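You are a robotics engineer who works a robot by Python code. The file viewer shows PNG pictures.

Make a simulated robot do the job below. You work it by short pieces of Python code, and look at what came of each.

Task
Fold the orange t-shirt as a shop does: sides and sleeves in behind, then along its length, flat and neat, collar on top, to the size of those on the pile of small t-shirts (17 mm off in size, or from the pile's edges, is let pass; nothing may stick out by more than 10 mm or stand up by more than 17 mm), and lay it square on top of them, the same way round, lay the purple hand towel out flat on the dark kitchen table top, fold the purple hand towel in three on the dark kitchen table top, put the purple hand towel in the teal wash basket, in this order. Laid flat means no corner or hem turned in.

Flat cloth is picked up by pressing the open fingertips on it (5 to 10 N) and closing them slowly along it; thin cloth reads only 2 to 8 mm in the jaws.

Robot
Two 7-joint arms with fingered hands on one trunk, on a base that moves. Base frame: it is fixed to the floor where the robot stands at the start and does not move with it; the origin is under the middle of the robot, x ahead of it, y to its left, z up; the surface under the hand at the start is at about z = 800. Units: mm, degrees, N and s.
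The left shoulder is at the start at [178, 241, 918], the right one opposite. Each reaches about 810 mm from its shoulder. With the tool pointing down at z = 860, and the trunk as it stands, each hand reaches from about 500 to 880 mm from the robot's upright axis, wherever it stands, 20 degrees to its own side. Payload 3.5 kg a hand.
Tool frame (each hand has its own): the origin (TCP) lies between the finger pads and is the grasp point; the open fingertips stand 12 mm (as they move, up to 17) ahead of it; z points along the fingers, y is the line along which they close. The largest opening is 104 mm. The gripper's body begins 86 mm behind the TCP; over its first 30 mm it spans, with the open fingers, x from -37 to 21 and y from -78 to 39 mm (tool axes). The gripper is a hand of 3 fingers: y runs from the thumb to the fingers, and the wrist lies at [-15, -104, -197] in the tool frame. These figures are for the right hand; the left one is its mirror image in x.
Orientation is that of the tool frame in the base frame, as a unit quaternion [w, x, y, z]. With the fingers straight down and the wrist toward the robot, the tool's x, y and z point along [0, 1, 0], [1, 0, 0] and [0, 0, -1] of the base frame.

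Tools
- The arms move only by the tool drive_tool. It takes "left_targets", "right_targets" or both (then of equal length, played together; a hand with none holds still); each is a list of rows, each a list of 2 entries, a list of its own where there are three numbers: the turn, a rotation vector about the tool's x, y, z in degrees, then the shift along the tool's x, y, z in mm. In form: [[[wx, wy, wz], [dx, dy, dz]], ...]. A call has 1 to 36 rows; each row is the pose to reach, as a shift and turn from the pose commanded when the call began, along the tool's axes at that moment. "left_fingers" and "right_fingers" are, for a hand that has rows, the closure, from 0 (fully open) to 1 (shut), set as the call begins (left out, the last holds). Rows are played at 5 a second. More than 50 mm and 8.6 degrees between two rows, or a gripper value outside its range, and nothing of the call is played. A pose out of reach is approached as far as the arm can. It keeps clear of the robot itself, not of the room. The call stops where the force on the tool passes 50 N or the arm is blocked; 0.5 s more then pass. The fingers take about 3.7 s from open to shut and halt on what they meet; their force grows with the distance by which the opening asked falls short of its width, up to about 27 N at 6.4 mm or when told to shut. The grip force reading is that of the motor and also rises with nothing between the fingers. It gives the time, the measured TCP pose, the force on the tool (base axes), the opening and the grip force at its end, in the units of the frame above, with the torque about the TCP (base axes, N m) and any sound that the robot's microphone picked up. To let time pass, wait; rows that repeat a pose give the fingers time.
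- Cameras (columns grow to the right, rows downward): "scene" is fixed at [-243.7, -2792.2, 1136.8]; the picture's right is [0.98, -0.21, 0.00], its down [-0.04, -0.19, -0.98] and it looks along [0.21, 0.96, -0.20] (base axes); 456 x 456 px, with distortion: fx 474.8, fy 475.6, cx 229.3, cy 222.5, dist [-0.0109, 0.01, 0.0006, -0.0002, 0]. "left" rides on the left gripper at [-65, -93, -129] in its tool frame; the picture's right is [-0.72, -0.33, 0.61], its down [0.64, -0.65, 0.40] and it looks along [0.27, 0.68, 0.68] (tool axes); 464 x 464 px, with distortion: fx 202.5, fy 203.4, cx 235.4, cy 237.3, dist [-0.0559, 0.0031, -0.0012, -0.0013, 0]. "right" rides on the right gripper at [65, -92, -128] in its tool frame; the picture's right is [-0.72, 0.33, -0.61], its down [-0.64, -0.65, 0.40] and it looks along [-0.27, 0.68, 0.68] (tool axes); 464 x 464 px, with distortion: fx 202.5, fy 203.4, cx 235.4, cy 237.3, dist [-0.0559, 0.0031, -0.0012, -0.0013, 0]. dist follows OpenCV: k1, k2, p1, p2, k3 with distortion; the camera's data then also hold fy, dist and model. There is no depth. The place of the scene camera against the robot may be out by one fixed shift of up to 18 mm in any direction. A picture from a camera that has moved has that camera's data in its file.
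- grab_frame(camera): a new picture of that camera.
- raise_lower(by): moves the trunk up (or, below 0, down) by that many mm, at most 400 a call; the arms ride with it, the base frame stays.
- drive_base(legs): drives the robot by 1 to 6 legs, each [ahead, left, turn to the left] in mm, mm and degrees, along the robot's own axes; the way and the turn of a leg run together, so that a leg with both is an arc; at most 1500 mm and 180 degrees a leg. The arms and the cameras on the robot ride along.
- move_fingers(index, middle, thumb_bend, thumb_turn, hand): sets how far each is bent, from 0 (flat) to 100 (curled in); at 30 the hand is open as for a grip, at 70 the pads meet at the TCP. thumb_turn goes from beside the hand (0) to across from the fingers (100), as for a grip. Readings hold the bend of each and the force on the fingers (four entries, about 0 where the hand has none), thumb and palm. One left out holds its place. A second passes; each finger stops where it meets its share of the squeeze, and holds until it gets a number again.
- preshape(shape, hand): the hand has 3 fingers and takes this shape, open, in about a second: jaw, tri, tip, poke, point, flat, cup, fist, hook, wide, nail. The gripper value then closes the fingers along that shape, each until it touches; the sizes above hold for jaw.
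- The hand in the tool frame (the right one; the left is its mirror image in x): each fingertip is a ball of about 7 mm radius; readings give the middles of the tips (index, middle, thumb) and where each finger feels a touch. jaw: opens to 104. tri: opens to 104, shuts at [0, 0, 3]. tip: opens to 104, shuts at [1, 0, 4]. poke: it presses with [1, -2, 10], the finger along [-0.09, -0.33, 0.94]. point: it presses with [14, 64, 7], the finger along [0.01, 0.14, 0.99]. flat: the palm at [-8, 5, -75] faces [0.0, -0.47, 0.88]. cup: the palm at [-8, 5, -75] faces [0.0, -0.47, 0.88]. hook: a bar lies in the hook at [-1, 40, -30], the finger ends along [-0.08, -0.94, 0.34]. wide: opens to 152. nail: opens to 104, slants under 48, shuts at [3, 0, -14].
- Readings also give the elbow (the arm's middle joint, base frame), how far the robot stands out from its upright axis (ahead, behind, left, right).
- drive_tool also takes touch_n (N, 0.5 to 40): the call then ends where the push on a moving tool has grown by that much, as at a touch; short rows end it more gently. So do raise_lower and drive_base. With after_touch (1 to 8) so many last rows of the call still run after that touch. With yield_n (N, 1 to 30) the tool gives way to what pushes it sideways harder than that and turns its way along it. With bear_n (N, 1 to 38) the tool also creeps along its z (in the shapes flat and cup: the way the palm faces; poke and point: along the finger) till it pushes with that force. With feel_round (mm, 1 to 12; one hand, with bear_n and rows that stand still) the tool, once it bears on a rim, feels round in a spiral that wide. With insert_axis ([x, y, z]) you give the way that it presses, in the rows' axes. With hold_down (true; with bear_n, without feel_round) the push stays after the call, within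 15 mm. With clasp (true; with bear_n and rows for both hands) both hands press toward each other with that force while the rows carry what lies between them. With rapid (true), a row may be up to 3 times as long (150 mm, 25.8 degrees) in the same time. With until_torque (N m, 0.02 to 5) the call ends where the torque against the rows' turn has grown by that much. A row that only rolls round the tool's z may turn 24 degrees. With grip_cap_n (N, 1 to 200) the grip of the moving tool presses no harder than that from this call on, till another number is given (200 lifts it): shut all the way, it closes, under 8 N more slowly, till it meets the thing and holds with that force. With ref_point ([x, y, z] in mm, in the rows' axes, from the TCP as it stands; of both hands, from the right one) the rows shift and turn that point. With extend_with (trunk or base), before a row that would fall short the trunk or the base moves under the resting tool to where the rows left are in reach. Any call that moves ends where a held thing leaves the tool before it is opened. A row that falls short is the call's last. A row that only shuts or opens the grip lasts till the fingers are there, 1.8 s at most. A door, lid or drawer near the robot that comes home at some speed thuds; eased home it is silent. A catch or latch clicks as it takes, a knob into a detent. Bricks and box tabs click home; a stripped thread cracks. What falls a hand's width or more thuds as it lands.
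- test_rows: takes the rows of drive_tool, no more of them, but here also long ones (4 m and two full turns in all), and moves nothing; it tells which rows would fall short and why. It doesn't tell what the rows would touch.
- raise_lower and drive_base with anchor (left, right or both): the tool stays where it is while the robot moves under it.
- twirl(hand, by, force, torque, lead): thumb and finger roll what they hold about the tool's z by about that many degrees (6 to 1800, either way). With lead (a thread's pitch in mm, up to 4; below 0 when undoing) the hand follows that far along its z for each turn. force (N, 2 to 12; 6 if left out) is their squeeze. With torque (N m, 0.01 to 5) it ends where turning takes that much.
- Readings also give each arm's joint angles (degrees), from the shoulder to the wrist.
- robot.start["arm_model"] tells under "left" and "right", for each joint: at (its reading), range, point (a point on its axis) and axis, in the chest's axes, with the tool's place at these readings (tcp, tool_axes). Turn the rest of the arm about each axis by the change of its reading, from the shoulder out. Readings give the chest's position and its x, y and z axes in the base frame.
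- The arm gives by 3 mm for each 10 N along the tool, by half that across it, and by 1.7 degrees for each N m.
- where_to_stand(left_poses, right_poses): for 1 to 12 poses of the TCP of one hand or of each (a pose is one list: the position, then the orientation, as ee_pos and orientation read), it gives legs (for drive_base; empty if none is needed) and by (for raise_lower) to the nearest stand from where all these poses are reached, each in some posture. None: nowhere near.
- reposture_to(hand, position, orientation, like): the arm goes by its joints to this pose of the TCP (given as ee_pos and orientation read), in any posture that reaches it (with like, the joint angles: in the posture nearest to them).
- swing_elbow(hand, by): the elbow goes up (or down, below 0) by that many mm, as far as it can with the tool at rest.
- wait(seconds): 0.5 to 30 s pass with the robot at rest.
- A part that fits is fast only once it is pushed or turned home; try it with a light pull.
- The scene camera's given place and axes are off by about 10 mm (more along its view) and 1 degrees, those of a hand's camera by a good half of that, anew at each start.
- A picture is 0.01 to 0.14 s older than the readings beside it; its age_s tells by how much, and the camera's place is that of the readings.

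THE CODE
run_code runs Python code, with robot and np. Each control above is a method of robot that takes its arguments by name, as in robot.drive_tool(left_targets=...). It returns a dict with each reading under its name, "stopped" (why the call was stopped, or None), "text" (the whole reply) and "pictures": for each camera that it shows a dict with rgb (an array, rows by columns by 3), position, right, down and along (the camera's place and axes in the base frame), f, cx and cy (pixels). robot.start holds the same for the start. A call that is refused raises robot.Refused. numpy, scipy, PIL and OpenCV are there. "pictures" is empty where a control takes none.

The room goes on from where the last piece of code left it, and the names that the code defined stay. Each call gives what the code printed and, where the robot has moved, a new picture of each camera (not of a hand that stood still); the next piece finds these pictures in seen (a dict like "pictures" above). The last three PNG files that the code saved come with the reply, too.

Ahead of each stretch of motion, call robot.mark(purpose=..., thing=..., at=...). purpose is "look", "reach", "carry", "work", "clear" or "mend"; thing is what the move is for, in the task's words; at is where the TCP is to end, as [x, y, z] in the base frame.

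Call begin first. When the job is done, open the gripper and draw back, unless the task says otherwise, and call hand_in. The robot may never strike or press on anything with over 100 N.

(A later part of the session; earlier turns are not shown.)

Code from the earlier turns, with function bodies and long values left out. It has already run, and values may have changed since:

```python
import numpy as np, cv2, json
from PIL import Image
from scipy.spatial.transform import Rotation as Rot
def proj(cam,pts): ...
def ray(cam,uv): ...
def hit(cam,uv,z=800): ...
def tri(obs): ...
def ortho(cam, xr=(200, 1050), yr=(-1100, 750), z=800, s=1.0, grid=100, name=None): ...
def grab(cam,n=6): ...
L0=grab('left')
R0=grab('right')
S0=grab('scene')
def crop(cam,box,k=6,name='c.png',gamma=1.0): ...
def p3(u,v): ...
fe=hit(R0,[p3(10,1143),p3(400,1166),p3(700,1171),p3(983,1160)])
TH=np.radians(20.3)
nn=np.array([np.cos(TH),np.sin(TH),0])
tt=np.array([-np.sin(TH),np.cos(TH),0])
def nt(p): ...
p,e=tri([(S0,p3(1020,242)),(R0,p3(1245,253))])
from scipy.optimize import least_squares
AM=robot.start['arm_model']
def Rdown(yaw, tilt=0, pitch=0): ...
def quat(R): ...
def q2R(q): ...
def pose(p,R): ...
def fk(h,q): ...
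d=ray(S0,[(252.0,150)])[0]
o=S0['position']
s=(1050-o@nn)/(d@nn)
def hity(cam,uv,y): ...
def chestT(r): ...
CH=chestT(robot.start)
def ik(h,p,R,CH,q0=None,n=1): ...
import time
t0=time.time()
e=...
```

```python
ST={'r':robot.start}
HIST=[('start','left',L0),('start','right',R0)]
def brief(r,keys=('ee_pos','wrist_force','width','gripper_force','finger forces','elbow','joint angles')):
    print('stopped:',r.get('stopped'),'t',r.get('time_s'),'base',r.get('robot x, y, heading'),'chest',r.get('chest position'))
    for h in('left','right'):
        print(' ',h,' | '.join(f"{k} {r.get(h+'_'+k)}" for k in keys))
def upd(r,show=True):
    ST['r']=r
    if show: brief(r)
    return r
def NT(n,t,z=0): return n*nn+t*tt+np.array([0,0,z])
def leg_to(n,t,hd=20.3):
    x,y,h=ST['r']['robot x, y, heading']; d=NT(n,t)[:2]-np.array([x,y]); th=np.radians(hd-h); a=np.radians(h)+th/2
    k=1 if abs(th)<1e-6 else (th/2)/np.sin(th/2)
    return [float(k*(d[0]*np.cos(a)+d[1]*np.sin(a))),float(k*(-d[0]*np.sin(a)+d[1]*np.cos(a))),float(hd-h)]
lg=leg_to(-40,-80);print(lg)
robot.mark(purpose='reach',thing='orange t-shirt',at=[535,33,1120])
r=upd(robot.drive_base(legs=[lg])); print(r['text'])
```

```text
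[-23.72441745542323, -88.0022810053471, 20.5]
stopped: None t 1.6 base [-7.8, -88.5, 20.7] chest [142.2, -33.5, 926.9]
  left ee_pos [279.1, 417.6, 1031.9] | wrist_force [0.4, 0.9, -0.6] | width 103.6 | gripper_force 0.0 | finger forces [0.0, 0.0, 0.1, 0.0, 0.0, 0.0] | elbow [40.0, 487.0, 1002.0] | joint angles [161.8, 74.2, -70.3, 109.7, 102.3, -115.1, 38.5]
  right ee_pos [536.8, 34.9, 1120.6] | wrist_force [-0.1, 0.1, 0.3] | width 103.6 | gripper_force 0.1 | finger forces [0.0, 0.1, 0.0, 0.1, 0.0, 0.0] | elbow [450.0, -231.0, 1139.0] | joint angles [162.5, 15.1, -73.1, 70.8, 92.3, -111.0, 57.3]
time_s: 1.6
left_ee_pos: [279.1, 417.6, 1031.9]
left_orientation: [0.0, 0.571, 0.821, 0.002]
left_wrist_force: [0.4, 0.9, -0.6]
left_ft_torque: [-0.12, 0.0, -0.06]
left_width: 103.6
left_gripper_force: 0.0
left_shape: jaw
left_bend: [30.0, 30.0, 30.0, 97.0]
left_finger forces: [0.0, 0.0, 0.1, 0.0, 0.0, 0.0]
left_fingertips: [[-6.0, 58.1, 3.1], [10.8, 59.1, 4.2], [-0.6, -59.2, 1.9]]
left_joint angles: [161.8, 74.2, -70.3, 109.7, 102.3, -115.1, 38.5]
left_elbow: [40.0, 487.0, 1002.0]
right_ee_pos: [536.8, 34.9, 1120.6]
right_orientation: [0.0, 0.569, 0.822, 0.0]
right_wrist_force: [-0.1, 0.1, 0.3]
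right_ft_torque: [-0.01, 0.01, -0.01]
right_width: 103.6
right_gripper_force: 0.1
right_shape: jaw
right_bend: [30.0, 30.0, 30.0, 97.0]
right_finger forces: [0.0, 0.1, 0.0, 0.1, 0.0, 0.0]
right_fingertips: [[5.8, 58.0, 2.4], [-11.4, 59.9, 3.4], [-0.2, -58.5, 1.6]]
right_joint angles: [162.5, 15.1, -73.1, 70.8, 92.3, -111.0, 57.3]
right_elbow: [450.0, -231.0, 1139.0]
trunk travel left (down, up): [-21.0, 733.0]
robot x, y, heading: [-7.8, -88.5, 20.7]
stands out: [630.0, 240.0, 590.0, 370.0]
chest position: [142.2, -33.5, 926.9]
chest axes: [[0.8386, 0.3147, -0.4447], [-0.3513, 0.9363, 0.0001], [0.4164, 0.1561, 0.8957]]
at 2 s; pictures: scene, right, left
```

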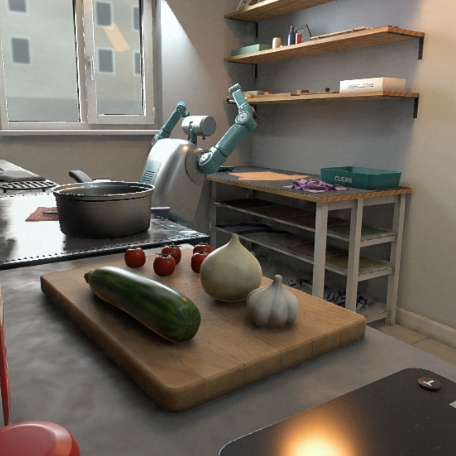

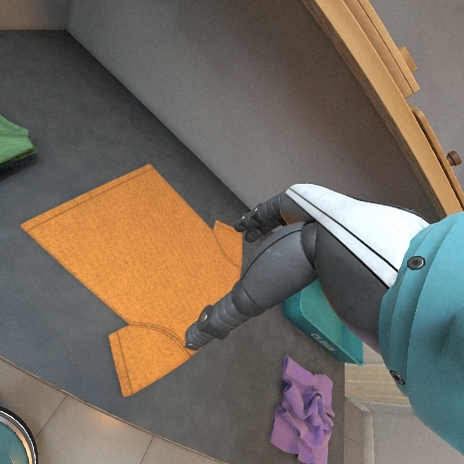

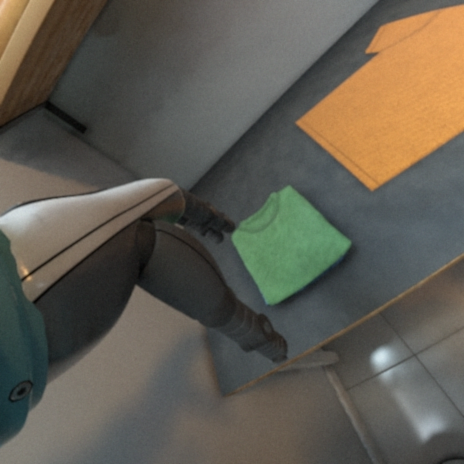

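```python
L1=grab('left');R1=grab('right');S1=grab('scene')
crop(L1,(220,170,370,320),7,'c1.png',0.8)
crop(R1,(0,95,80,195),10,'c2.png',0.7)
Image.fromarray(R1['rgb']).resize((1392,1392),Image.BICUBIC).save('c3.png')
```

```text
at 2 s; pictures: c1.png, c2.png, c3.png
```

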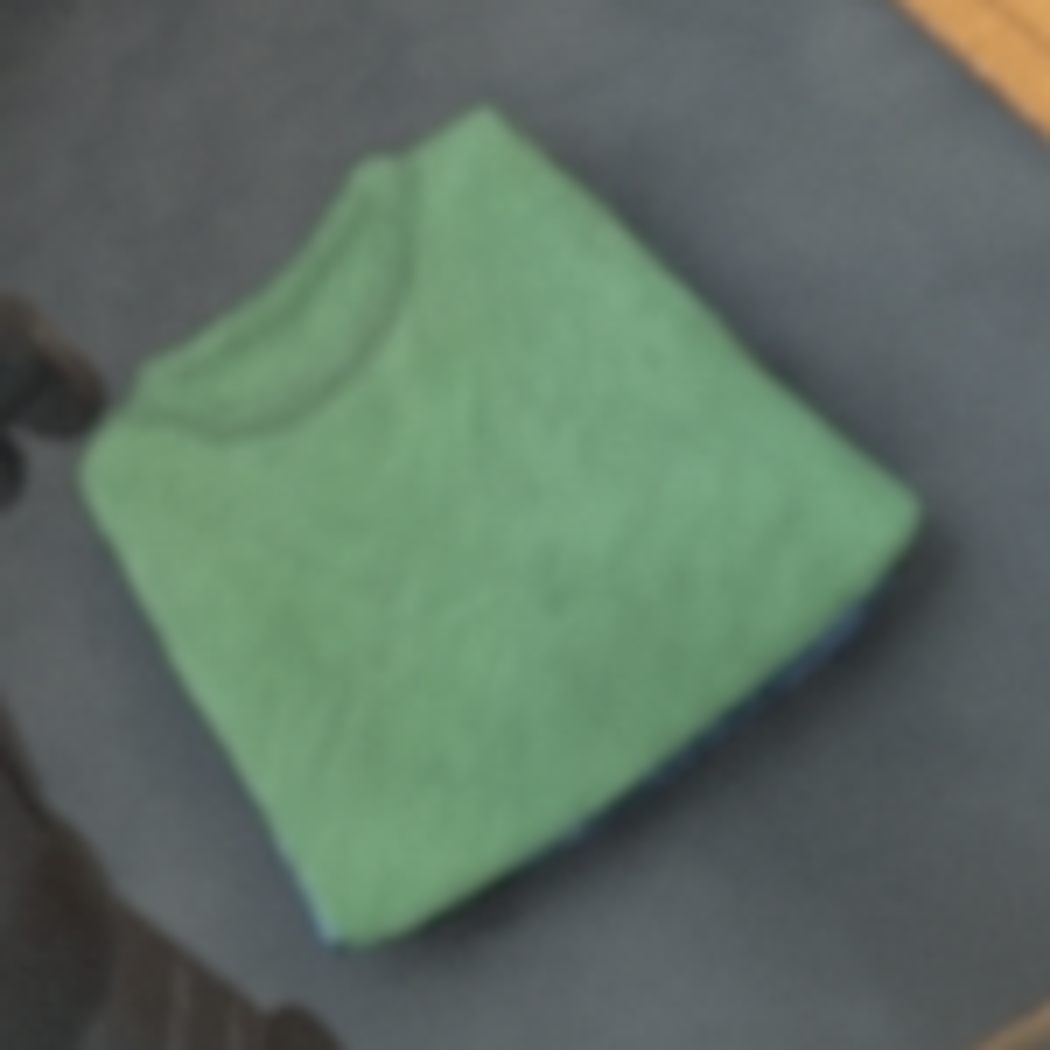

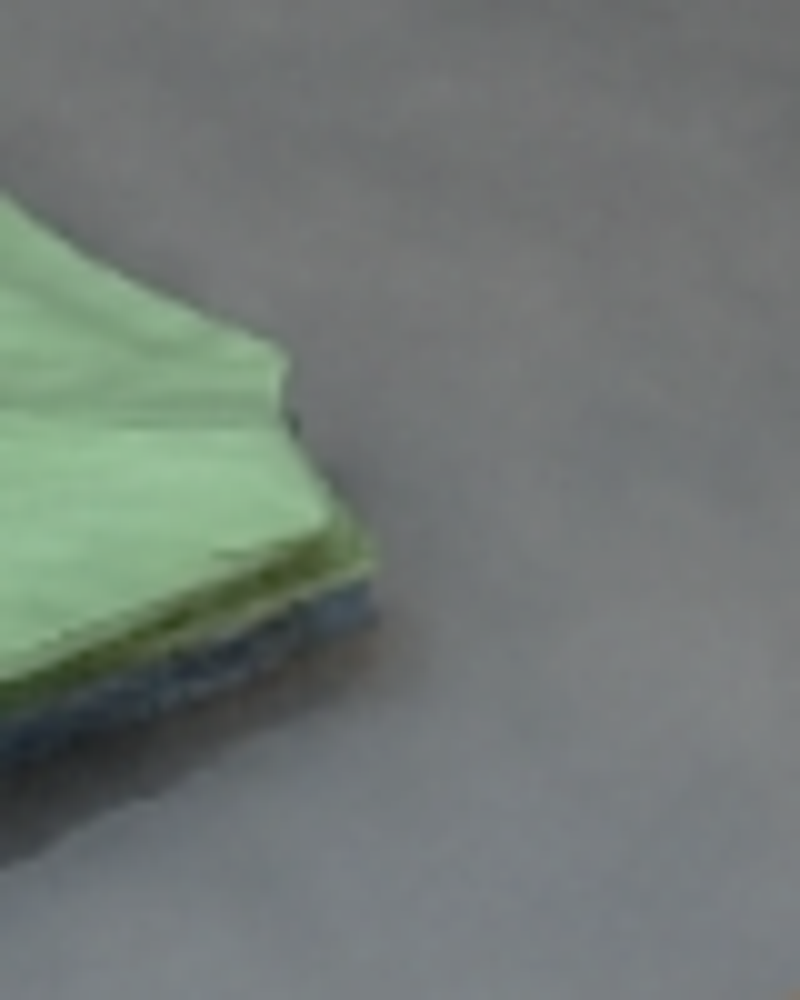

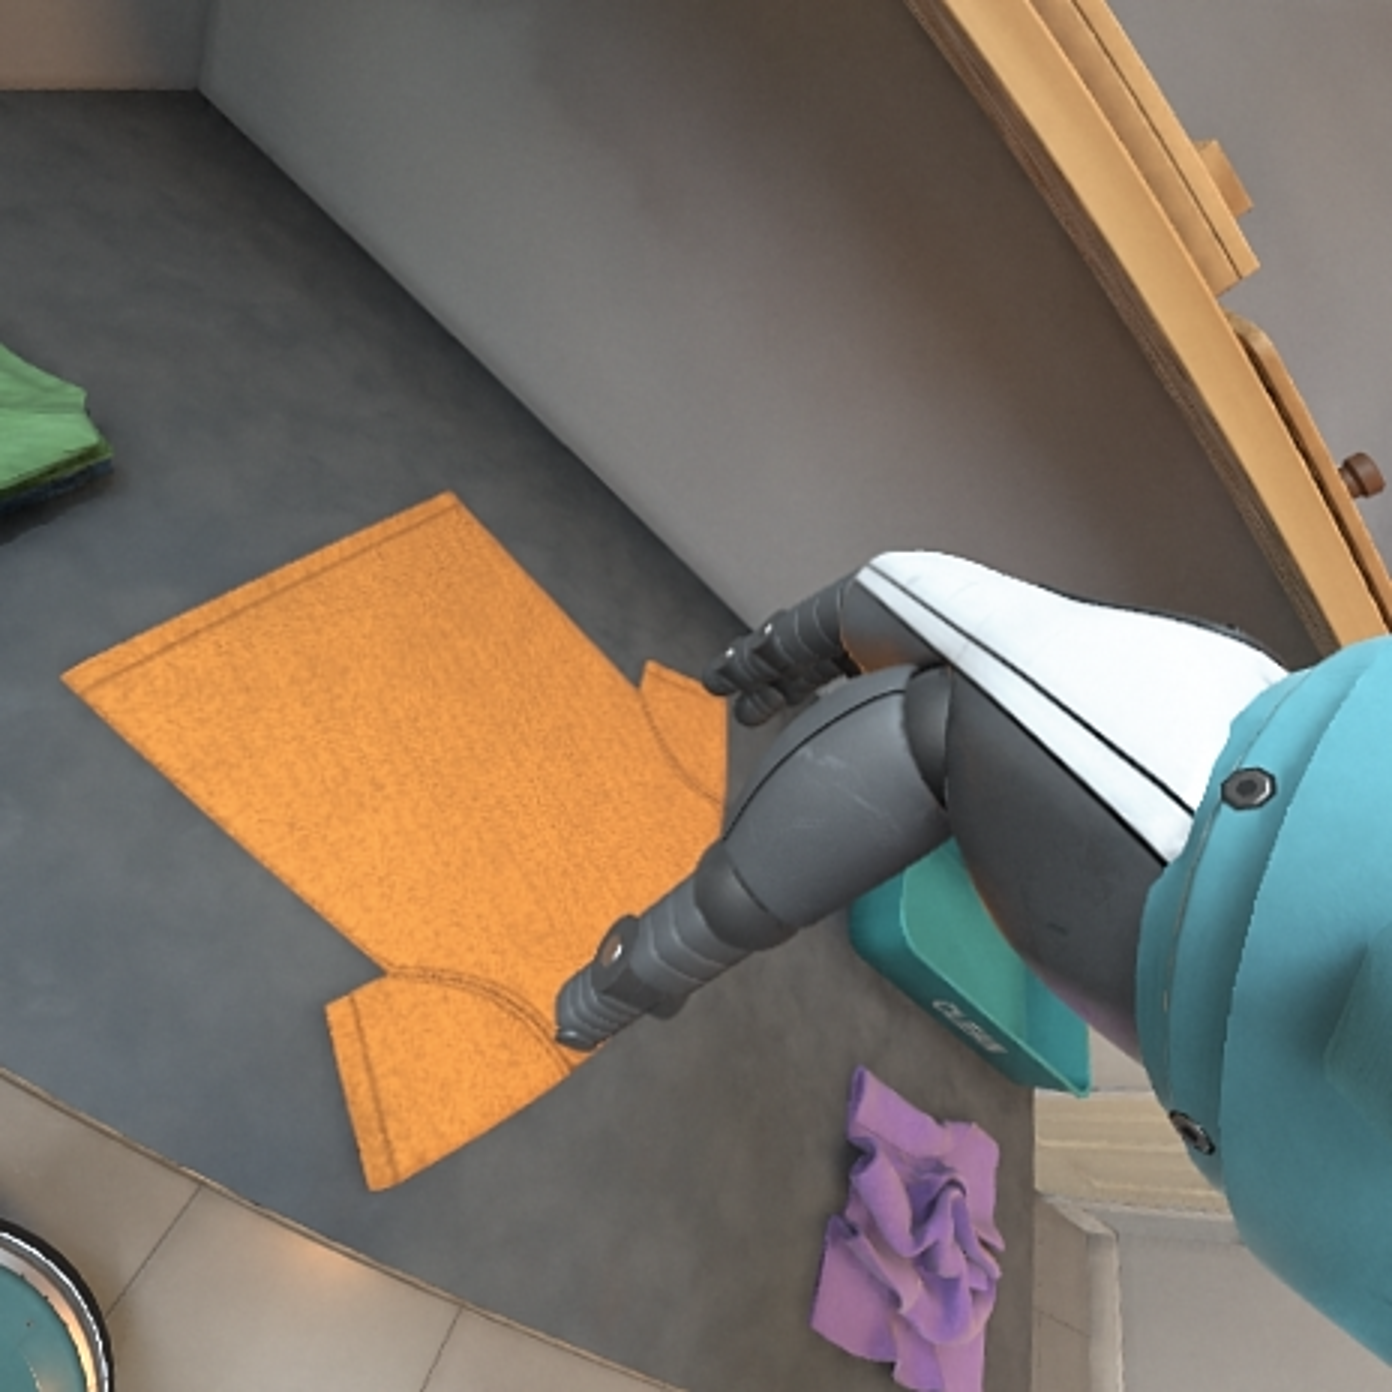

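```python
CAMT={'left':dict(p=np.array([-65,-93,-129.])),'right':dict(p=np.array([65,-92,-128.]))}
CORR={'left':np.zeros(6),'right':np.zeros(6)}   # in camera axes: rotvec (deg), shift (mm)
def fix(cam,h,c=None):
    c=CORR[h] if c is None else c
    A=np.stack([cam['right'],cam['down'],cam['along']],1)
    U,_,Vt=np.linalg.svd(A);A=U@Vt
    B=A@Rot.from_rotvec(np.radians(c[:3])).as_matrix()
    o=dict(cam);o['position']=np.array(cam['position'])+A@c[3:];o['right'],o['down'],o['along']=B.T;return o
def orange_contour(cam,step=3):
    lin=(cam['rgb'].astype(np.float32)/255)**2.2
    k=4
    s=cv2.resize(lin[...,0]-lin[...,2]*0.9,None,fx=k,fy=k,interpolation=cv2.INTER_CUBIC)
    m=(s>0.2).astype(np.uint8)
    n,lab,st,_=cv2.connectedComponentsWithStats(m)
    hs=cv2.cvtColor(cv2.resize(cam['rgb'],None,fx=k,fy=k),cv2.COLOR_RGB2HSV)
    i=1+np.argmax(st[1:,4]); m=(lab==i).astype(np.uint8)
    inner=cv2.erode(m,np.ones((17,17),np.uint8)).astype(np.float32)
    loc=cv2.GaussianBlur(s*inner,(0,0),16)/(cv2.GaussianBlur(inner,(0,0),16)+1e-6)
    m2=((s>0.5*loc)&(cv2.dilate(m,np.ones((13,13),np.uint8))>0)).astype(np.uint8)
    cs,_=cv2.findContours(m2,cv2.RETR_EXTERNAL,cv2.CHAIN_APPROX_NONE)
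    c=max(cs,key=len)[:,0,:].astype(float); c=(c+.5)/k-.5
    c=c[(c.min(1)>2)&(c.max(1)<461)]
    return c[::step*k]
# polygon: hem far, hem near, armpit near, cuff low near, tip near, shoulder near, neck near, neck far, shoulder far, tip far, cuff low far, armpit far
V0=np.array([[793,358],[465,283],[531,30],[494,38],[460,-66],[590,-102],[665,-113],[795,-85],[865,-37],[963,55],[890,130],[853,107]],float)
edges=[(0,1),(1,2),(2,3),(3,4),(4,5),(5,6),(7,8),(8,9),(9,10),(10,11),(11,0)]
def segd(Pn,V):
    D=[];T=[];S=[]
    for i,j in edges:
        e=V[j]-V[i];L=np.linalg.norm(e);e=e/L;t=(Pn-V[i])@e;s=(Pn-V[i])@np.array([-e[1],e[0]])
        D.append(np.hypot(s,np.maximum(0,np.maximum(-t,t-L))));T.append(np.minimum(t,L-t));S.append(s)
    return np.array(D),np.array(T),np.array(S)
views=[('left',L0),('right',R0),('left',L1),('right',R1)]
def BA(views,zprior=(802,8),it=4,x0=None):
    cont=[orange_contour(c) for h,c in views]
    x=np.r_[np.zeros(12),zprior[0],V0.ravel()] if x0 is None else x0.copy()
    for k in range(it):
        V=x[13:].reshape(-1,2); sel=[]
        for (h,c),ct in zip(views,cont):
            Pn=hit(fix(c,h,x[:6] if h=='left' else x[6:12]),ct,x[12])[:,:2]
            D,T,S=segd(Pn,V); e=D.argmin(0); ii=np.arange(len(e))
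            ok=(D[e,ii]<([25,10,5,4,3,3][k] if x0 is None else 5))&(T[e,ii]>7); sel.append((ct[ok],e[ok]))
        def f(x):
            V=x[13:].reshape(-1,2);res=[]
            for (h,c),(ct,e) in zip(views,sel):
                Pn=hit(fix(c,h,x[:6] if h=='left' else x[6:12]),ct,x[12])[:,:2]
                S=segd(Pn,V)[2];res.append(S[e,np.arange(len(e))]/2.5)
            pri=np.r_[x[:3]/.5,x[3:6]/3,x[6:9]/.5,x[9:12]/3,(x[12]-zprior[0])/zprior[1],(x[13:]-V0.ravel())/30]
            return np.concatenate(res+[pri])
        o=least_squares(f,x,loss='soft_l1'); x=o.x
    print('rms',np.sqrt(np.mean(o.fun[:-37]**2))*2.5,[len(s[0]) for s in sel])
    return x
xb=BA(views,it=5);print(np.round(xb[:13],2));print(xb[13:].reshape(-1,2))
```

```text
rms 0.4254638258047388 [134, 149, 116, 170]
[ -0.5   0.1  -0.5  -0.7   1.5   3.1  -0.4   0.6  -0.3   1.3   5.8  -9.  801.9]
[[ 783.1  352.8]
 [ 464.7  277.6]
 [ 524.    22.7]
 [ 484.8   29.6]
 [ 449.   -74.3]
 [ 554.7 -107.4]
 [ 663.7 -122.7]
 [ 796.1  -86.6]
 [ 877.5  -29.2]
 [ 957.2   47.3]
 [ 882.3  123.1]
 [ 843.4   98.5]]
at 2 s; pictures: none, as the robot has not moved
```

```python
CORR['left']=xb[:6].copy();CORR['right']=xb[6:12].copy()
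l0,l1,r0,r1=fix(L0,'left'),fix(L1,'left'),fix(R0,'right'),fix(R1,'right')
def cp(box,k,u,v): return (box[0]+(u+.5)/k-.5,box[1]+(v+.5)/k-.5)
b0=(200,260);b1=(220,170);b2=(0,95)
pts={'shoulderR':[(l0,cp(b0,5,366,71)),(l1,cp(b1,7,487,104)),(r1,cp(b2,10,330,515))],
'neckR':[(l0,cp(b0,5,268,130)),(l1,cp(b1,7,370,156)),(r1,cp(b2,10,290,355))],
'nearR':[(l0,cp(b0,5,888,468)),(l1,cp(b1,7,922,505))],
'nearL':[(l0,cp(b0,5,488,1001)),(l1,cp(b1,7,350,948))],
'shoulderL':[(l0,cp(b0,5,92,452)),(l1,cp(b1,7,80,472))]}
for k,o in pts.items():
    p,e=tri(o);print(k,nt(p),e)
def ortho2(cam,nr,tr,z=802,s=2.0,grid=50,name=None,ang=None,gamma=1.0,pts=None):
    a=TH if ang is None else np.radians(ang)
    n_=np.array([np.cos(a),np.sin(a),0]);t_=np.array([-np.sin(a),np.cos(a),0])
    xs=np.arange(nr[1],nr[0],-1/s); ys=np.arange(tr[1],tr[0],-1/s)
    Y,X=np.meshgrid(ys,xs)
    uv=proj(cam,X[...,None]*n_+Y[...,None]*t_+np.array([0,0,z]))
    uv=np.nan_to_num(uv,nan=-10).astype(np.float32)
    im=cv2.remap(cam['rgb'],uv[...,0],uv[...,1],cv2.INTER_CUBIC,borderValue=0)
    im=(255*(im/255.)**gamma).astype(np.uint8)
    if grid:
        ov=im.copy()
        gx=range(int(np.ceil(nr[0]/grid)*grid),int(nr[1])+1,grid);gy=range(int(np.ceil(tr[0]/grid)*grid),int(tr[1])+1,grid)
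        for x in gx: r=int(round((nr[1]-x)*s)); cv2.line(ov,(0,r),(im.shape[1],r),(255,255,255),1)
        for y in gy: c=int(round((tr[1]-y)*s)); cv2.line(ov,(c,0),(c,im.shape[0]),(255,255,255),1)
        im=cv2.addWeighted(im,0.75,ov,0.25,0)
        for x in gx: cv2.putText(im,str(x),(2,int(round((nr[1]-x)*s))-2),0,0.45,(255,255,0),1,cv2.LINE_AA)
        for y in gy: cv2.putText(im,str(y),(int(round((tr[1]-y)*s))+2,12),0,0.45,(0,255,255),1,cv2.LINE_AA)
    if pts is not None:
        for p in pts: cv2.circle(im,(int(round((tr[1]-p[1])*s)),int(round((nr[1]-p[0])*s))),4,(255,0,0),-1)
    if name: Image.fromarray(im).save(name)
    return im
Image.fromarray(np.hstack([ortho2(c,(400,720),(130,430),z=836,s=2.5,gamma=.8) for c in (l0,l1)])).save('c1.png')
V=xb[13:].reshape(-1,2)
hm=(V[0]+V[1])/2; cm=(V[6]+V[7])/2; ax=(cm-hm)/np.linalg.norm(cm-hm); wv=np.array([-ax[1],ax[0]])
print('heading of w',np.degrees(np.arctan2(wv[1],wv[0])),hm)
print(np.stack([(V-hm)@ax,(V-hm)@wv],1))
```

```text
shoulderR [647.8 195.1 836.5] [array([-0.7,  0.6]), array([ 0.5, -0.4]), array([0.1, 0.2])]
neckR [673.2 234.2 829.6] [array([ 0.3, -0.7]), array([-0.3,  0.4]), array([-0.3, -0.2])]
nearR [460.  192.3 839.1] [array([ 0.1, -0. ]), array([-0.1,  0. ])]
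nearL [457.3 362.6 832.1] [array([ 0.8, -0.2]), array([-0.6, -0. ])]
shoulderL [655.7 377.1 826.2] [array([-0.,  0.]), array([0., 0.])]
heading of w 14.170004454390462 [623.9 315.2]
[[   2.5  163.6]
 [  -2.5 -163.6]
 [ 259.2 -168.5]
 [ 242.9 -204.8]
 [ 334.9 -264.9]
 [ 392.9 -170.5]
 [ 434.4  -68.6]
 [ 431.8   68.6]
 [ 396.   161.6]
 [ 341.3  257.5]
 [ 249.6  203.5]
 [ 263.9  159.8]]
at 2 s; pictures: c1.png
```

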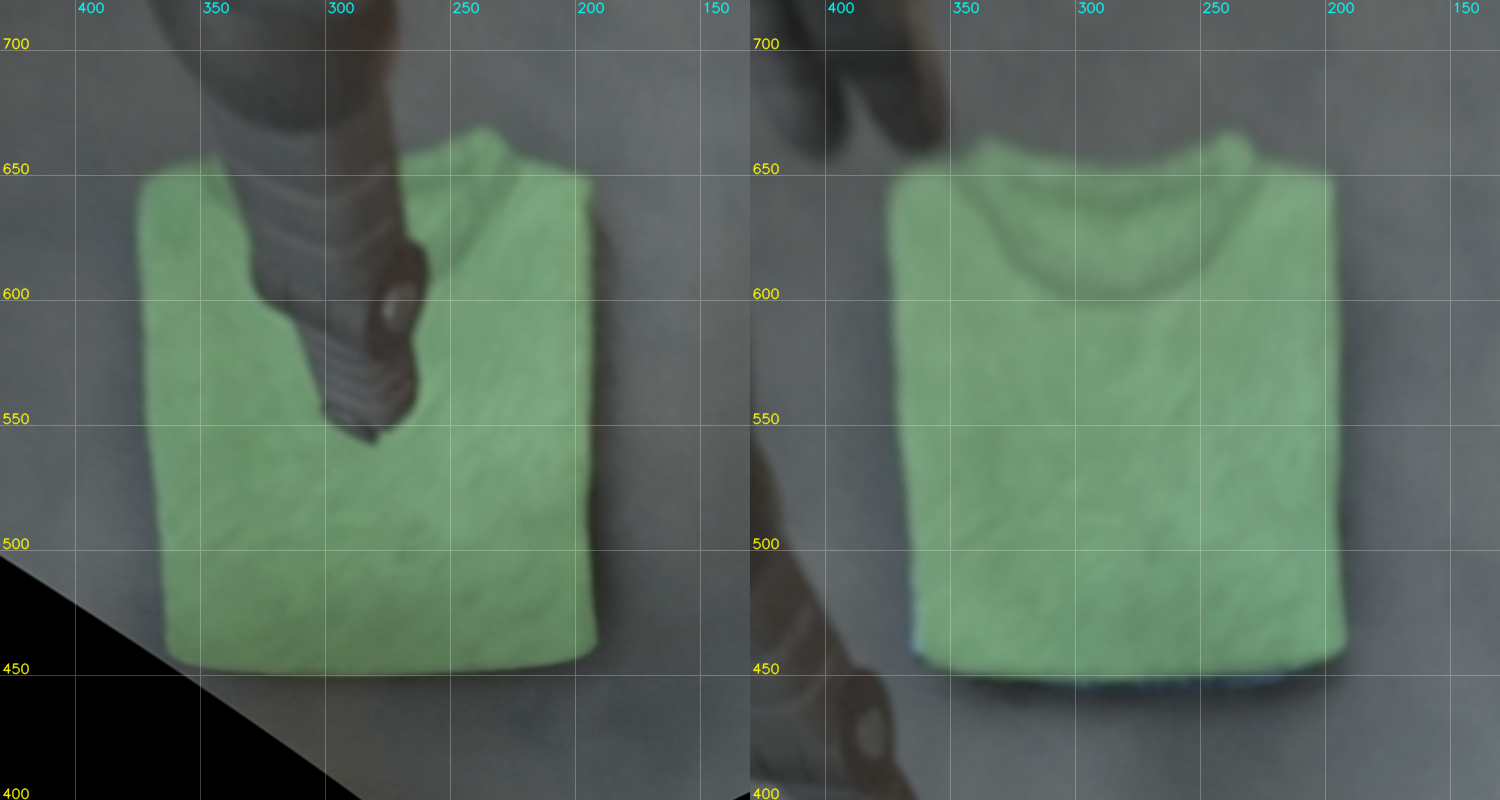

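```python
from scipy.spatial.transform import Slerp
SH=dict(o=np.r_[hm,0],a=np.r_[ax,0],w=np.r_[wv,0],hd=np.degrees(np.arctan2(wv[1],wv[0])))
def AW(a,w,z=0): return SH['o']+a*SH['a']+w*SH['w']+np.array([0,0,z])
def aw(p): p=np.asarray(p,float);d=p-SH['o'];return np.stack([d@SH['a'],d@SH['w'],p[...,2]],-1)
CMD={h:(np.array(ST['r'][h+'_ee_pos']),q2R(ST['r'][h+'_orientation'])) for h in('left','right')}
def meas(h): return np.array(ST['r'][h+'_ee_pos']),q2R(ST['r'][h+'_orientation'])
def sync(*hs):
    for h in hs or('left','right'): CMD[h]=meas(h)
def rows_of(h,poses):
    p0,R0_=CMD[h]
    return [[[float(v) for v in np.degrees(Rot.from_matrix(R0_.T@R).as_rotvec())],[float(v) for v in R0_.T@(np.array(p)-p0)]] for p,R in poses]
def ease(N,k=0.5):
    s=np.arange(1,N+1)/N; return (1-k)*s+k*(0.5-0.5*np.cos(np.pi*s))
def curve(h,way,N,k=0.5,start=None):
    # smooth curve from the commanded pose through the way points; N rows, even in way-point index
    from scipy.interpolate import PchipInterpolator
    w=[start or CMD[h]]+list(way); P_=np.array([a[0] for a in w],float); Rs=Rot.from_matrix(np.array([a[1] for a in w]))
    d=np.linalg.norm(np.diff(P_,axis=0),axis=1)+np.degrees((Rs[:-1].inv()*Rs[1:]).magnitude())*2+1e-3
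    u=np.r_[0,np.cumsum(d)]/d.sum(); s=np.clip(ease(N,k),0,u[-1])
    pp=PchipInterpolator(u,P_)(s); rr=Slerp(u,Rs)(s).as_matrix()
    return list(zip(pp,rr))
def steps(h,poses):
    w=[CMD[h]]+list(poses)
    return max(np.linalg.norm(w[i+1][0]-w[i][0]) for i in range(len(poses))),max(np.degrees(Rot.from_matrix(w[i][1].T@w[i+1][1]).magnitude()) for i in range(len(poses)))
def test(L=None,R=None):
    kw={}
    if L: kw['left_targets']=rows_of('left',L)
    if R: kw['right_targets']=rows_of('right',R)
    print(robot.test_rows(**kw)['text'])
def go(L=None,R=None,lf=None,rf=None,show=True,**kw):
    if L: kw['left_targets']=rows_of('left',L)
    if R: kw['right_targets']=rows_of('right',R)
    if lf is not None: kw['left_fingers']=float(lf)
    if rf is not None: kw['right_fingers']=float(rf)
    r=upd(robot.drive_tool(**kw),show)
    for h,ps in(('left',L),('right',R)):
        if ps:
            if r['stopped'] or 'bear_n' in kw or 'extend_with' in kw: CMD[h]=meas(h)
            else:
                CMD[h]=(np.array(ps[-1][0],float),ps[-1][1])
                e=np.linalg.norm(meas(h)[0]-CMD[h][0])
                if e>4: print('  !',h,'off by',np.round(meas(h)[0]-CMD[h][0],1))
    return r
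HD=SH['hd']
gL=(AW(26,-138,815),Rdown(HD-45)); gR=(AW(327,-231,815),Rdown(HD+13))
print(gL[0],gR[0])
up=np.array([0,0,1.])
test(curve('left',[(gL[0]+80*up,gL[1]),gL],14),curve('right',[(gR[0]+80*up,gR[1]),gR],14))
CH=chestT(ST['r'])
for h,g in(('left',gL),('right',gR),('left',(AW(26,-42,825),Rdown(HD+45))),('right',(AW(327,50,825),Rdown(HD-13)))):
    print(ik(h,*g,CH,n=3))
```

```text
[496.5 256.2 815. ] [480.  -58.4 815. ]
right hand would fall short: row 13, 14 (row 13: joint 4 at its end (1 is at the shoulder); short by 11.0 mm and 0.0 degrees; the last pose is in reach with the trunk moved by 100.0 mm; with extend_with the robot looks for a place from which the rows are in reach)
left fingertips at the last pose, as now bent (base frame): [[543.0, 222.0, 812.0], [553.0, 236.0, 811.0], [446.0, 287.0, 813.0]]
right fingertips at the last pose, as now bent (base frame): [[529.0, -27.0, 812.0], [537.0, -41.0, 811.0], [427.0, -85.0, 813.0]]
(np.float64(0.003282240200374365), array([128.1,  52.4, -86.3, 111.5,  95.4, -62.8,   9.9]), array([186.1, 476.3, 961.6]))
(np.float64(10.509899548597868), array([146.8,  47.7, -93.7, 144. ,  81.3, -84.8,  91.1]), array([ 497. , -375. , 1029.7]))
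(np.float64(0.002770439993436278), array([ 130.1,   21.5,  -89.6,   87. ,   65.7, -103.7,   98.3]), array([310. , 375.8, 987. ]))
(np.float64(0.0007371359783446951), array([125.6,  27.1, -84.5,  78.8,  61.3, -88.4,  69.1]), array([ 542.5, -259.7,  965.9]))
at 2 s; pictures: scene
```

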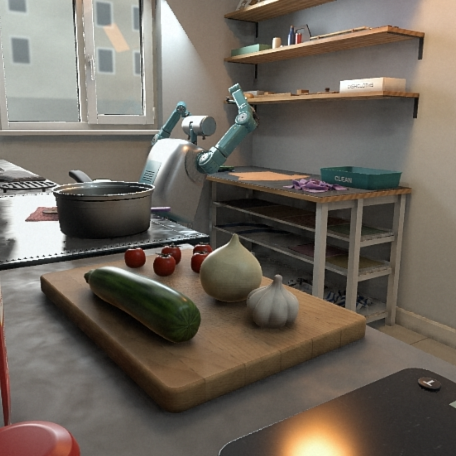

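```python
robot.mark(purpose='reach',thing='orange t-shirt',at=[480,-58,900])
r=upd(robot.raise_lower(by=80,anchor='both')); print(r['chest axes'],r['trunk travel left (down, up)'],r['stands out'])
sync()
test(curve('left',[(gL[0]+80*up,gL[1]),gL],14),curve('right',[(gR[0]+80*up,gR[1]),gR],14))
CH=chestT(ST['r'])
for h,g in(('left',gL),('right',gR),('left',(AW(26,-42,825),Rdown(HD+45))),('right',(AW(327,50,825),Rdown(HD-13)))):
    print(ik(h,*g,CH,n=3))
```

```text
stopped: the arm was blocked (no touch is felt); the commanded pose is now the measured one t 3.3 base [-7.9, -88.8, 20.7] chest [117.7, -43.1, 979.7]
  left ee_pos [279.2, 417.5, 1030.4] | wrist_force [0.5, 0.6, -0.9] | width 103.6 | gripper_force 0.1 | finger forces [0.0, 0.0, 0.1, 0.1, 0.0, 0.0] | elbow [-2.0, 482.0, 1029.0] | joint angles [154.0, 80.4, -77.6, 117.4, 98.8, -104.9, 38.2]
  right ee_pos [536.8, 35.1, 1118.5] | wrist_force [0.4, 0.3, -0.2] | width 103.6 | gripper_force 0.0 | finger forces [0.1, 0.0, 0.1, 0.0, 0.0, 0.0] | elbow [452.0, -252.0, 1167.0] | joint angles [152.2, 19.3, -76.4, 81.0, 90.8, -104.9, 62.1]
[[0.8684, 0.3264, -0.3733], [-0.3517, 0.9361, 0.0003], [0.3495, 0.131, 0.9277]] [-73.0, 681.0] [630.0, 240.0, 600.0, 380.0]
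right hand would fall short: row 13, 14 (row 13: joint 4 at its end (1 is at the shoulder); short by 10.0 mm and 0.0 degrees; the last pose is in reach with the trunk moved by 50.0 mm; with extend_with the robot looks for a place from which the rows are in reach)
left fingertips at the last pose, as now bent (base frame): [[543.0, 221.0, 812.0], [553.0, 236.0, 811.0], [446.0, 287.0, 813.0]]
right fingertips at the last pose, as now bent (base frame): [[529.0, -27.0, 812.0], [538.0, -42.0, 811.0], [428.0, -86.0, 813.0]]
(np.float64(0.0032725272909102637), array([114.6,  50.5, -85.9, 107.4,  89.5, -58.6,   6.6]), array([174.9, 464.6, 984.4]))
(np.float64(5.247569692103978), array([126.9,  48.2, -94.3, 144. ,  65. , -86. ,  91.1]), array([ 493.6, -378.5, 1027.7]))
(np.float64(0.0022572693245273903), array([117.7,  19.9, -89.2,  82.1,  58.3, -99.5,  96.7]), array([ 297.2,  361.9, 1002.5]))
(np.float64(0.0011359949592713015), array([120.1,  24.6, -94.1,  72.8,  62.7, -77.9,  70.7]), array([ 520.1, -255.3, 1010.9]))
at 3 s; pictures: scene
```

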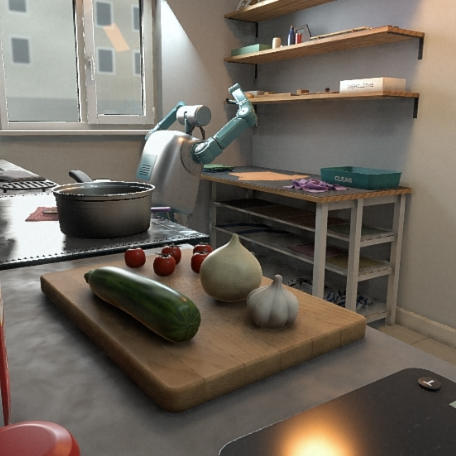

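```python
gL=(AW(24,-138,815),Rdown(HD-45)); gR=(AW(320,-217,815),Rdown(HD-14))
pl=curve('left',[(gL[0]+110*up+AW(-25,0)-AW(0,0),gL[1]),(gL[0]+40*up,gL[1])],13)
pr=curve('right',[(gR[0]+110*up+AW(0,10)-AW(0,0),gR[1]),(gR[0]+40*up,gR[1])],13)
print(steps('left',pl),steps('right',pr))
txt=robot.test_rows(left_targets=rows_of('left',pl+[gL]),right_targets=rows_of('right',pr+[gR]))['text'];print(txt)
if 'fall short' not in txt:
    robot.mark(purpose='reach',thing='orange t-shirt',at=[float(v) for v in gR[0]])
    r=go(pl,pr,lf=0.654,rf=0.654)
    print(r['left_fingertips'],r['right_fingertips'])
```

```text
(np.float64(33.22789463101069), np.float64(6.077128900984208)) (np.float64(27.743868915418517), np.float64(2.5817587247412837))
every row is in reach
left fingertips at the last pose, as now bent (base frame): [[543.0, 223.0, 812.0], [552.0, 238.0, 811.0], [445.0, 289.0, 813.0]]
right fingertips at the last pose, as now bent (base frame): [[550.0, -42.0, 812.0], [551.0, -59.0, 811.0], [433.0, -49.0, 813.0]]
stopped: None t 6.3 base [-7.8, -88.7, 20.7] chest [118.1, -42.6, 979.8]
  left ee_pos [495.9, 258.6, 854.6] | wrist_force [0.5, 0.5, 0.0] | width 34.4 | gripper_force 0.2 | finger forces [0.0, 0.0, 0.1, 0.0, 0.1, 0.0] | elbow [174.0, 464.0, 1008.0] | joint angles [121.2, 50.3, -86.9, 106.0, 95.0, -61.1, 5.7]
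  right ee_pos [491.6, -48.3, 854.9] | wrist_force [0.9, 0.6, -0.2] | width 35.6 | gripper_force 0.1 | finger forces [0.0, 0.1, 0.1, 0.1, 0.0, 0.1] | elbow [498.0, -319.0, 1079.0] | joint angles [136.5, 35.4, -95.1, 136.0, 78.3, -100.5, 117.5]
[[-6.6, 25.4, 4.0], [11.7, 25.0, 4.3], [0.0, -25.5, 3.2]] [[6.1, 24.7, 4.0], [-10.9, 25.0, 4.3], [0.5, -25.7, 3.0]]
at 6 s; pictures: scene, right, left
```

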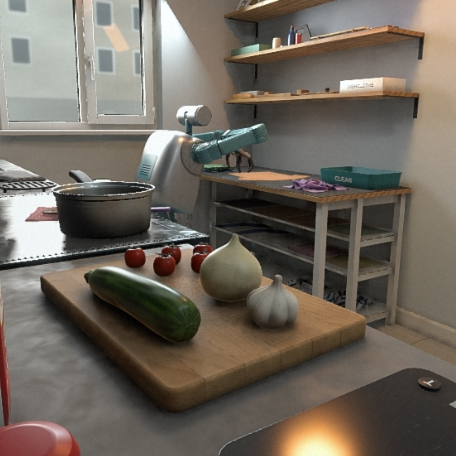

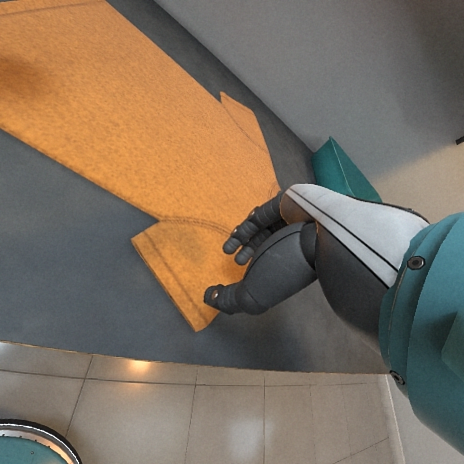

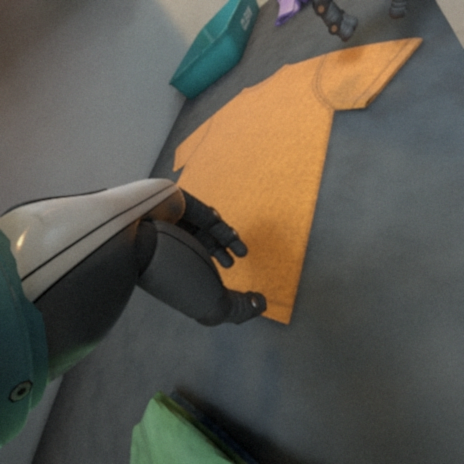

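```python
L2=grab('left');R2=grab('right')
views=[('left',L0),('right',R0),('left',L1),('right',R1),('left',L2),('right',R2)]
xb2=BA(views,it=3,x0=xb);print(np.round(xb2[:13],2));V=xb2[13:].reshape(-1,2)
print(aw(np.c_[V,np.zeros(12)])[:,:2])
CORR['left']=xb2[:6].copy();CORR['right']=xb2[6:12].copy()
def tips(h,pose_=None):
    p,R=pose_ or meas(h); return p+np.array(ST['r'][h+'_fingertips'])@R.T
def draw(cam,pts,k=3,col=(255,0,0)):
    im=np.array(Image.fromarray(cam['rgb']).resize((cam['rgb'].shape[1]*k,cam['rgb'].shape[0]*k),Image.BICUBIC))
    for u,v in proj(cam,pts):
        if np.isfinite(u): cv2.circle(im,(int((u+.5)*k),int((v+.5)*k)),4,col,-1)
    return im
ims=[]
for h,c in(('left',L2),('right',R2)):
    tp=tips(h);g=tp.copy();g[:,2]=xb2[12]
    ims.append(draw(fix(c,h),np.vstack([tp,g]),k=4)[720:1440,480:1280])
    print(h,aw(g))
Image.fromarray(np.hstack(ims)).save('c1.png')
```

```text
rms 0.710835112672213 [134, 149, 116, 169, 177, 169]
[ -0.5   0.3  -0.3  -2.    1.4   6.7  -0.6   0.5  -0.1   3.3   5.6  -4.8 796.6]
[[   3.3  169. ]
 [  -2.7 -160.2]
 [ 261.4 -166.2]
 [ 245.3 -201.6]
 [ 337.3 -263.2]
 [ 398.2 -161.9]
 [ 435.4  -68.9]
 [ 435.9   70.2]
 [ 399.7  165. ]
 [ 344.9  262.4]
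 [ 252.5  208.7]
 [ 266.8  163.7]]
left [[  46.2 -124.6  796.6]
 [  33.  -112.   796.6]
 [   5.6 -156.   796.6]]
right [[ 320.1 -191.8  796.6]
 [ 336.7 -195.6  796.6]
 [ 313.5 -242.1  796.6]]
at 6 s; pictures: c1.png
```

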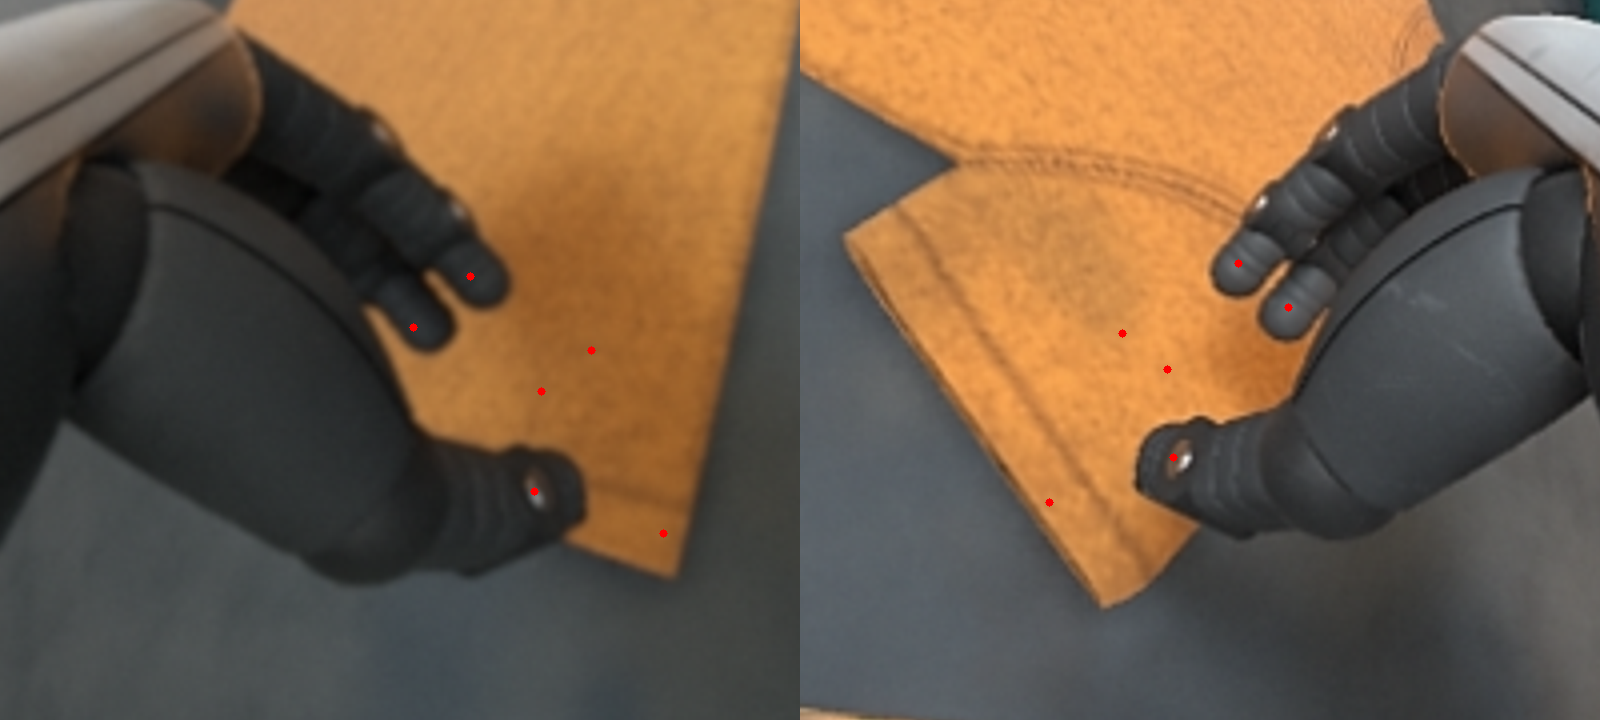

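```python
gL=(AW(24.5,-134.5,818),Rdown(HD-45)); gR=(AW(321.5,-214.5,818),Rdown(HD-14))
r=go(curve('left',[gL],4),curve('right',[gR],4),show=False)
def hold(h,n): return [CMD[h]]*n
r=go(hold('left',6),hold('right',6),bear_n=6)
print(r['text'])
```

```text
stopped: None t 9.1 base [-7.8, -88.7, 20.7] chest [118.4, -42.5, 977.7]
  left ee_pos [499.8, 258.6, 813.7] | wrist_force [0.1, 1.5, 5.7] | width 35.2 | gripper_force 0.2 | finger forces [0.0, 0.0, 0.0, 0.0, 0.1, 0.1] | elbow [176.0, 465.0, 988.0] | joint angles [116.9, 50.5, -88.6, 106.8, 90.8, -56.9, 6.0]
  right ee_pos [495.0, -49.1, 813.4] | wrist_force [0.9, -0.1, 6.1] | width 34.8 | gripper_force 0.1 | finger forces [0.0, 0.1, 0.0, 0.0, 0.1, 0.1] | elbow [506.0, -314.0, 1059.0] | joint angles [133.0, 35.0, -100.7, 137.8, 71.1, -98.2, 121.0]
time_s: 9.1
left_ee_pos: [499.8, 258.6, 813.7]
left_orientation: [0.002, 0.869, 0.494, 0.001]
left_wrist_force: [0.1, 1.5, 5.7]
left_mean force: [0.32, 1.18, 4.19]
left_ft_torque: [-0.1, 0.03, -0.07]
left_width: 35.2
left_gripper_force: 0.2
left_shape: jaw
left_bend: [56.0, 57.0, 56.0, 100.0]
left_finger forces: [0.0, 0.0, 0.0, 0.0, 0.1, 0.1]
left_fingertips: [[-6.6, 25.4, 4.0], [10.7, 24.0, 4.5], [0.0, -25.5, 3.2]]
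left_joint angles: [116.9, 50.5, -88.6, 106.8, 90.8, -56.9, 6.0]
left_elbow: [176.0, 465.0, 988.0]
right_ee_pos: [495.0, -49.1, 813.4]
right_orientation: [0.002, 0.705, 0.709, 0.0]
right_wrist_force: [0.9, -0.1, 6.1]
right_mean force: [0.65, 0.0, 4.08]
right_ft_torque: [-0.06, -0.02, -0.03]
right_width: 34.8
right_gripper_force: 0.1
right_shape: jaw
right_bend: [56.0, 56.0, 56.0, 100.0]
right_finger forces: [0.0, 0.1, 0.0, 0.0, 0.1, 0.1]
right_fingertips: [[6.0, 25.2, 4.9], [-10.9, 25.0, 4.3], [0.5, -25.7, 3.0]]
right_joint angles: [133.0, 35.0, -100.7, 137.8, 71.1, -98.2, 121.0]
right_elbow: [506.0, -314.0, 1059.0]
left joints allow a turn about the tool's z of: [160.0, -190.0]
right joints allow a turn about the tool's z of: [60.0, -270.0]
trunk travel left (down, up): [-73.0, 681.0]
robot x, y, heading: [-7.8, -88.7, 20.7]
stands out: [650.0, 240.0, 520.0, 460.0]
chest position: [118.4, -42.5, 977.7]
chest axes: [[0.8676, 0.3259, -0.3757], [-0.3516, 0.9361, 0.0], [0.3517, 0.1321, 0.9267]]
stops so far: 1
at 9 s; pictures: scene, right, left
```

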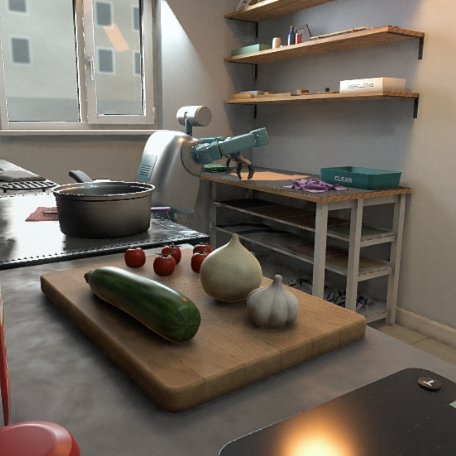

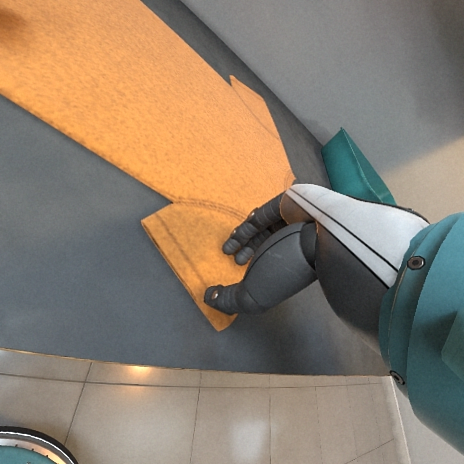

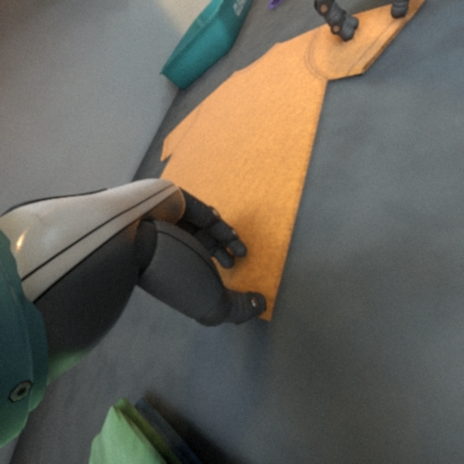

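```python
L3=grab('left',3);R3=grab('right',3)
def pinch_rows(h,shift,n=6,extra=3):
    p,R=CMD[h]; return [(p+R[:,1]*shift*min(1,(i+1)/n),R) for i in range(n+extra)]
robot.mark(purpose='work',thing='orange t-shirt',at=[float(v) for v in CMD['right'][0]])
r=go(pinch_rows('left',15),pinch_rows('right',15),lf=1,rf=1,bear_n=6)
print(r['left_fingertips'],r['right_fingertips'])
def zoom(box=(130,170,350,370),k=4,name='z.png',cams=('left','right'),n=3):
    ims=[]
    for h in cams:
        c=grab(h,n); ims.append(np.array(Image.fromarray(c['rgb'][box[1]:box[3],box[0]:box[2]]).resize(((box[2]-box[0])*k,(box[3]-box[1])*k),Image.BICUBIC)))
    Image.fromarray(np.hstack(ims)).save(name)
zoom()
```

```text
stopped: None t 12.4 base [-7.9, -88.7, 20.7] chest [118.3, -42.5, 977.7]
  left ee_pos [512.3, 250.6, 812.9] | wrist_force [0.3, 0.9, 4.3] | width 5.2 | gripper_force 27.2 | finger forces [0.0, 0.1, 0.0, 0.0, 0.0, 0.0] | elbow [190.0, 459.0, 988.0] | joint angles [116.6, 47.6, -88.5, 104.3, 90.3, -56.9, 6.3]
  right ee_pos [508.9, -49.0, 812.8] | wrist_force [-0.6, 0.3, 3.4] | width 7.6 | gripper_force 27.0 | finger forces [0.0, 0.0, 0.1, 0.0, 0.1, 0.1] | elbow [505.0, -322.0, 1055.0] | joint angles [132.4, 36.6, -101.0, 135.7, 69.8, -96.8, 117.7]
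[[-5.3, -0.9, 2.7], [10.9, 5.6, 2.8], [-0.2, -13.8, 2.4]] [[5.2, -1.2, 1.9], [-11.5, 0.0, 3.1], [-1.1, -22.6, 2.6]]
at 14 s; pictures: scene, right, left, z.png
```

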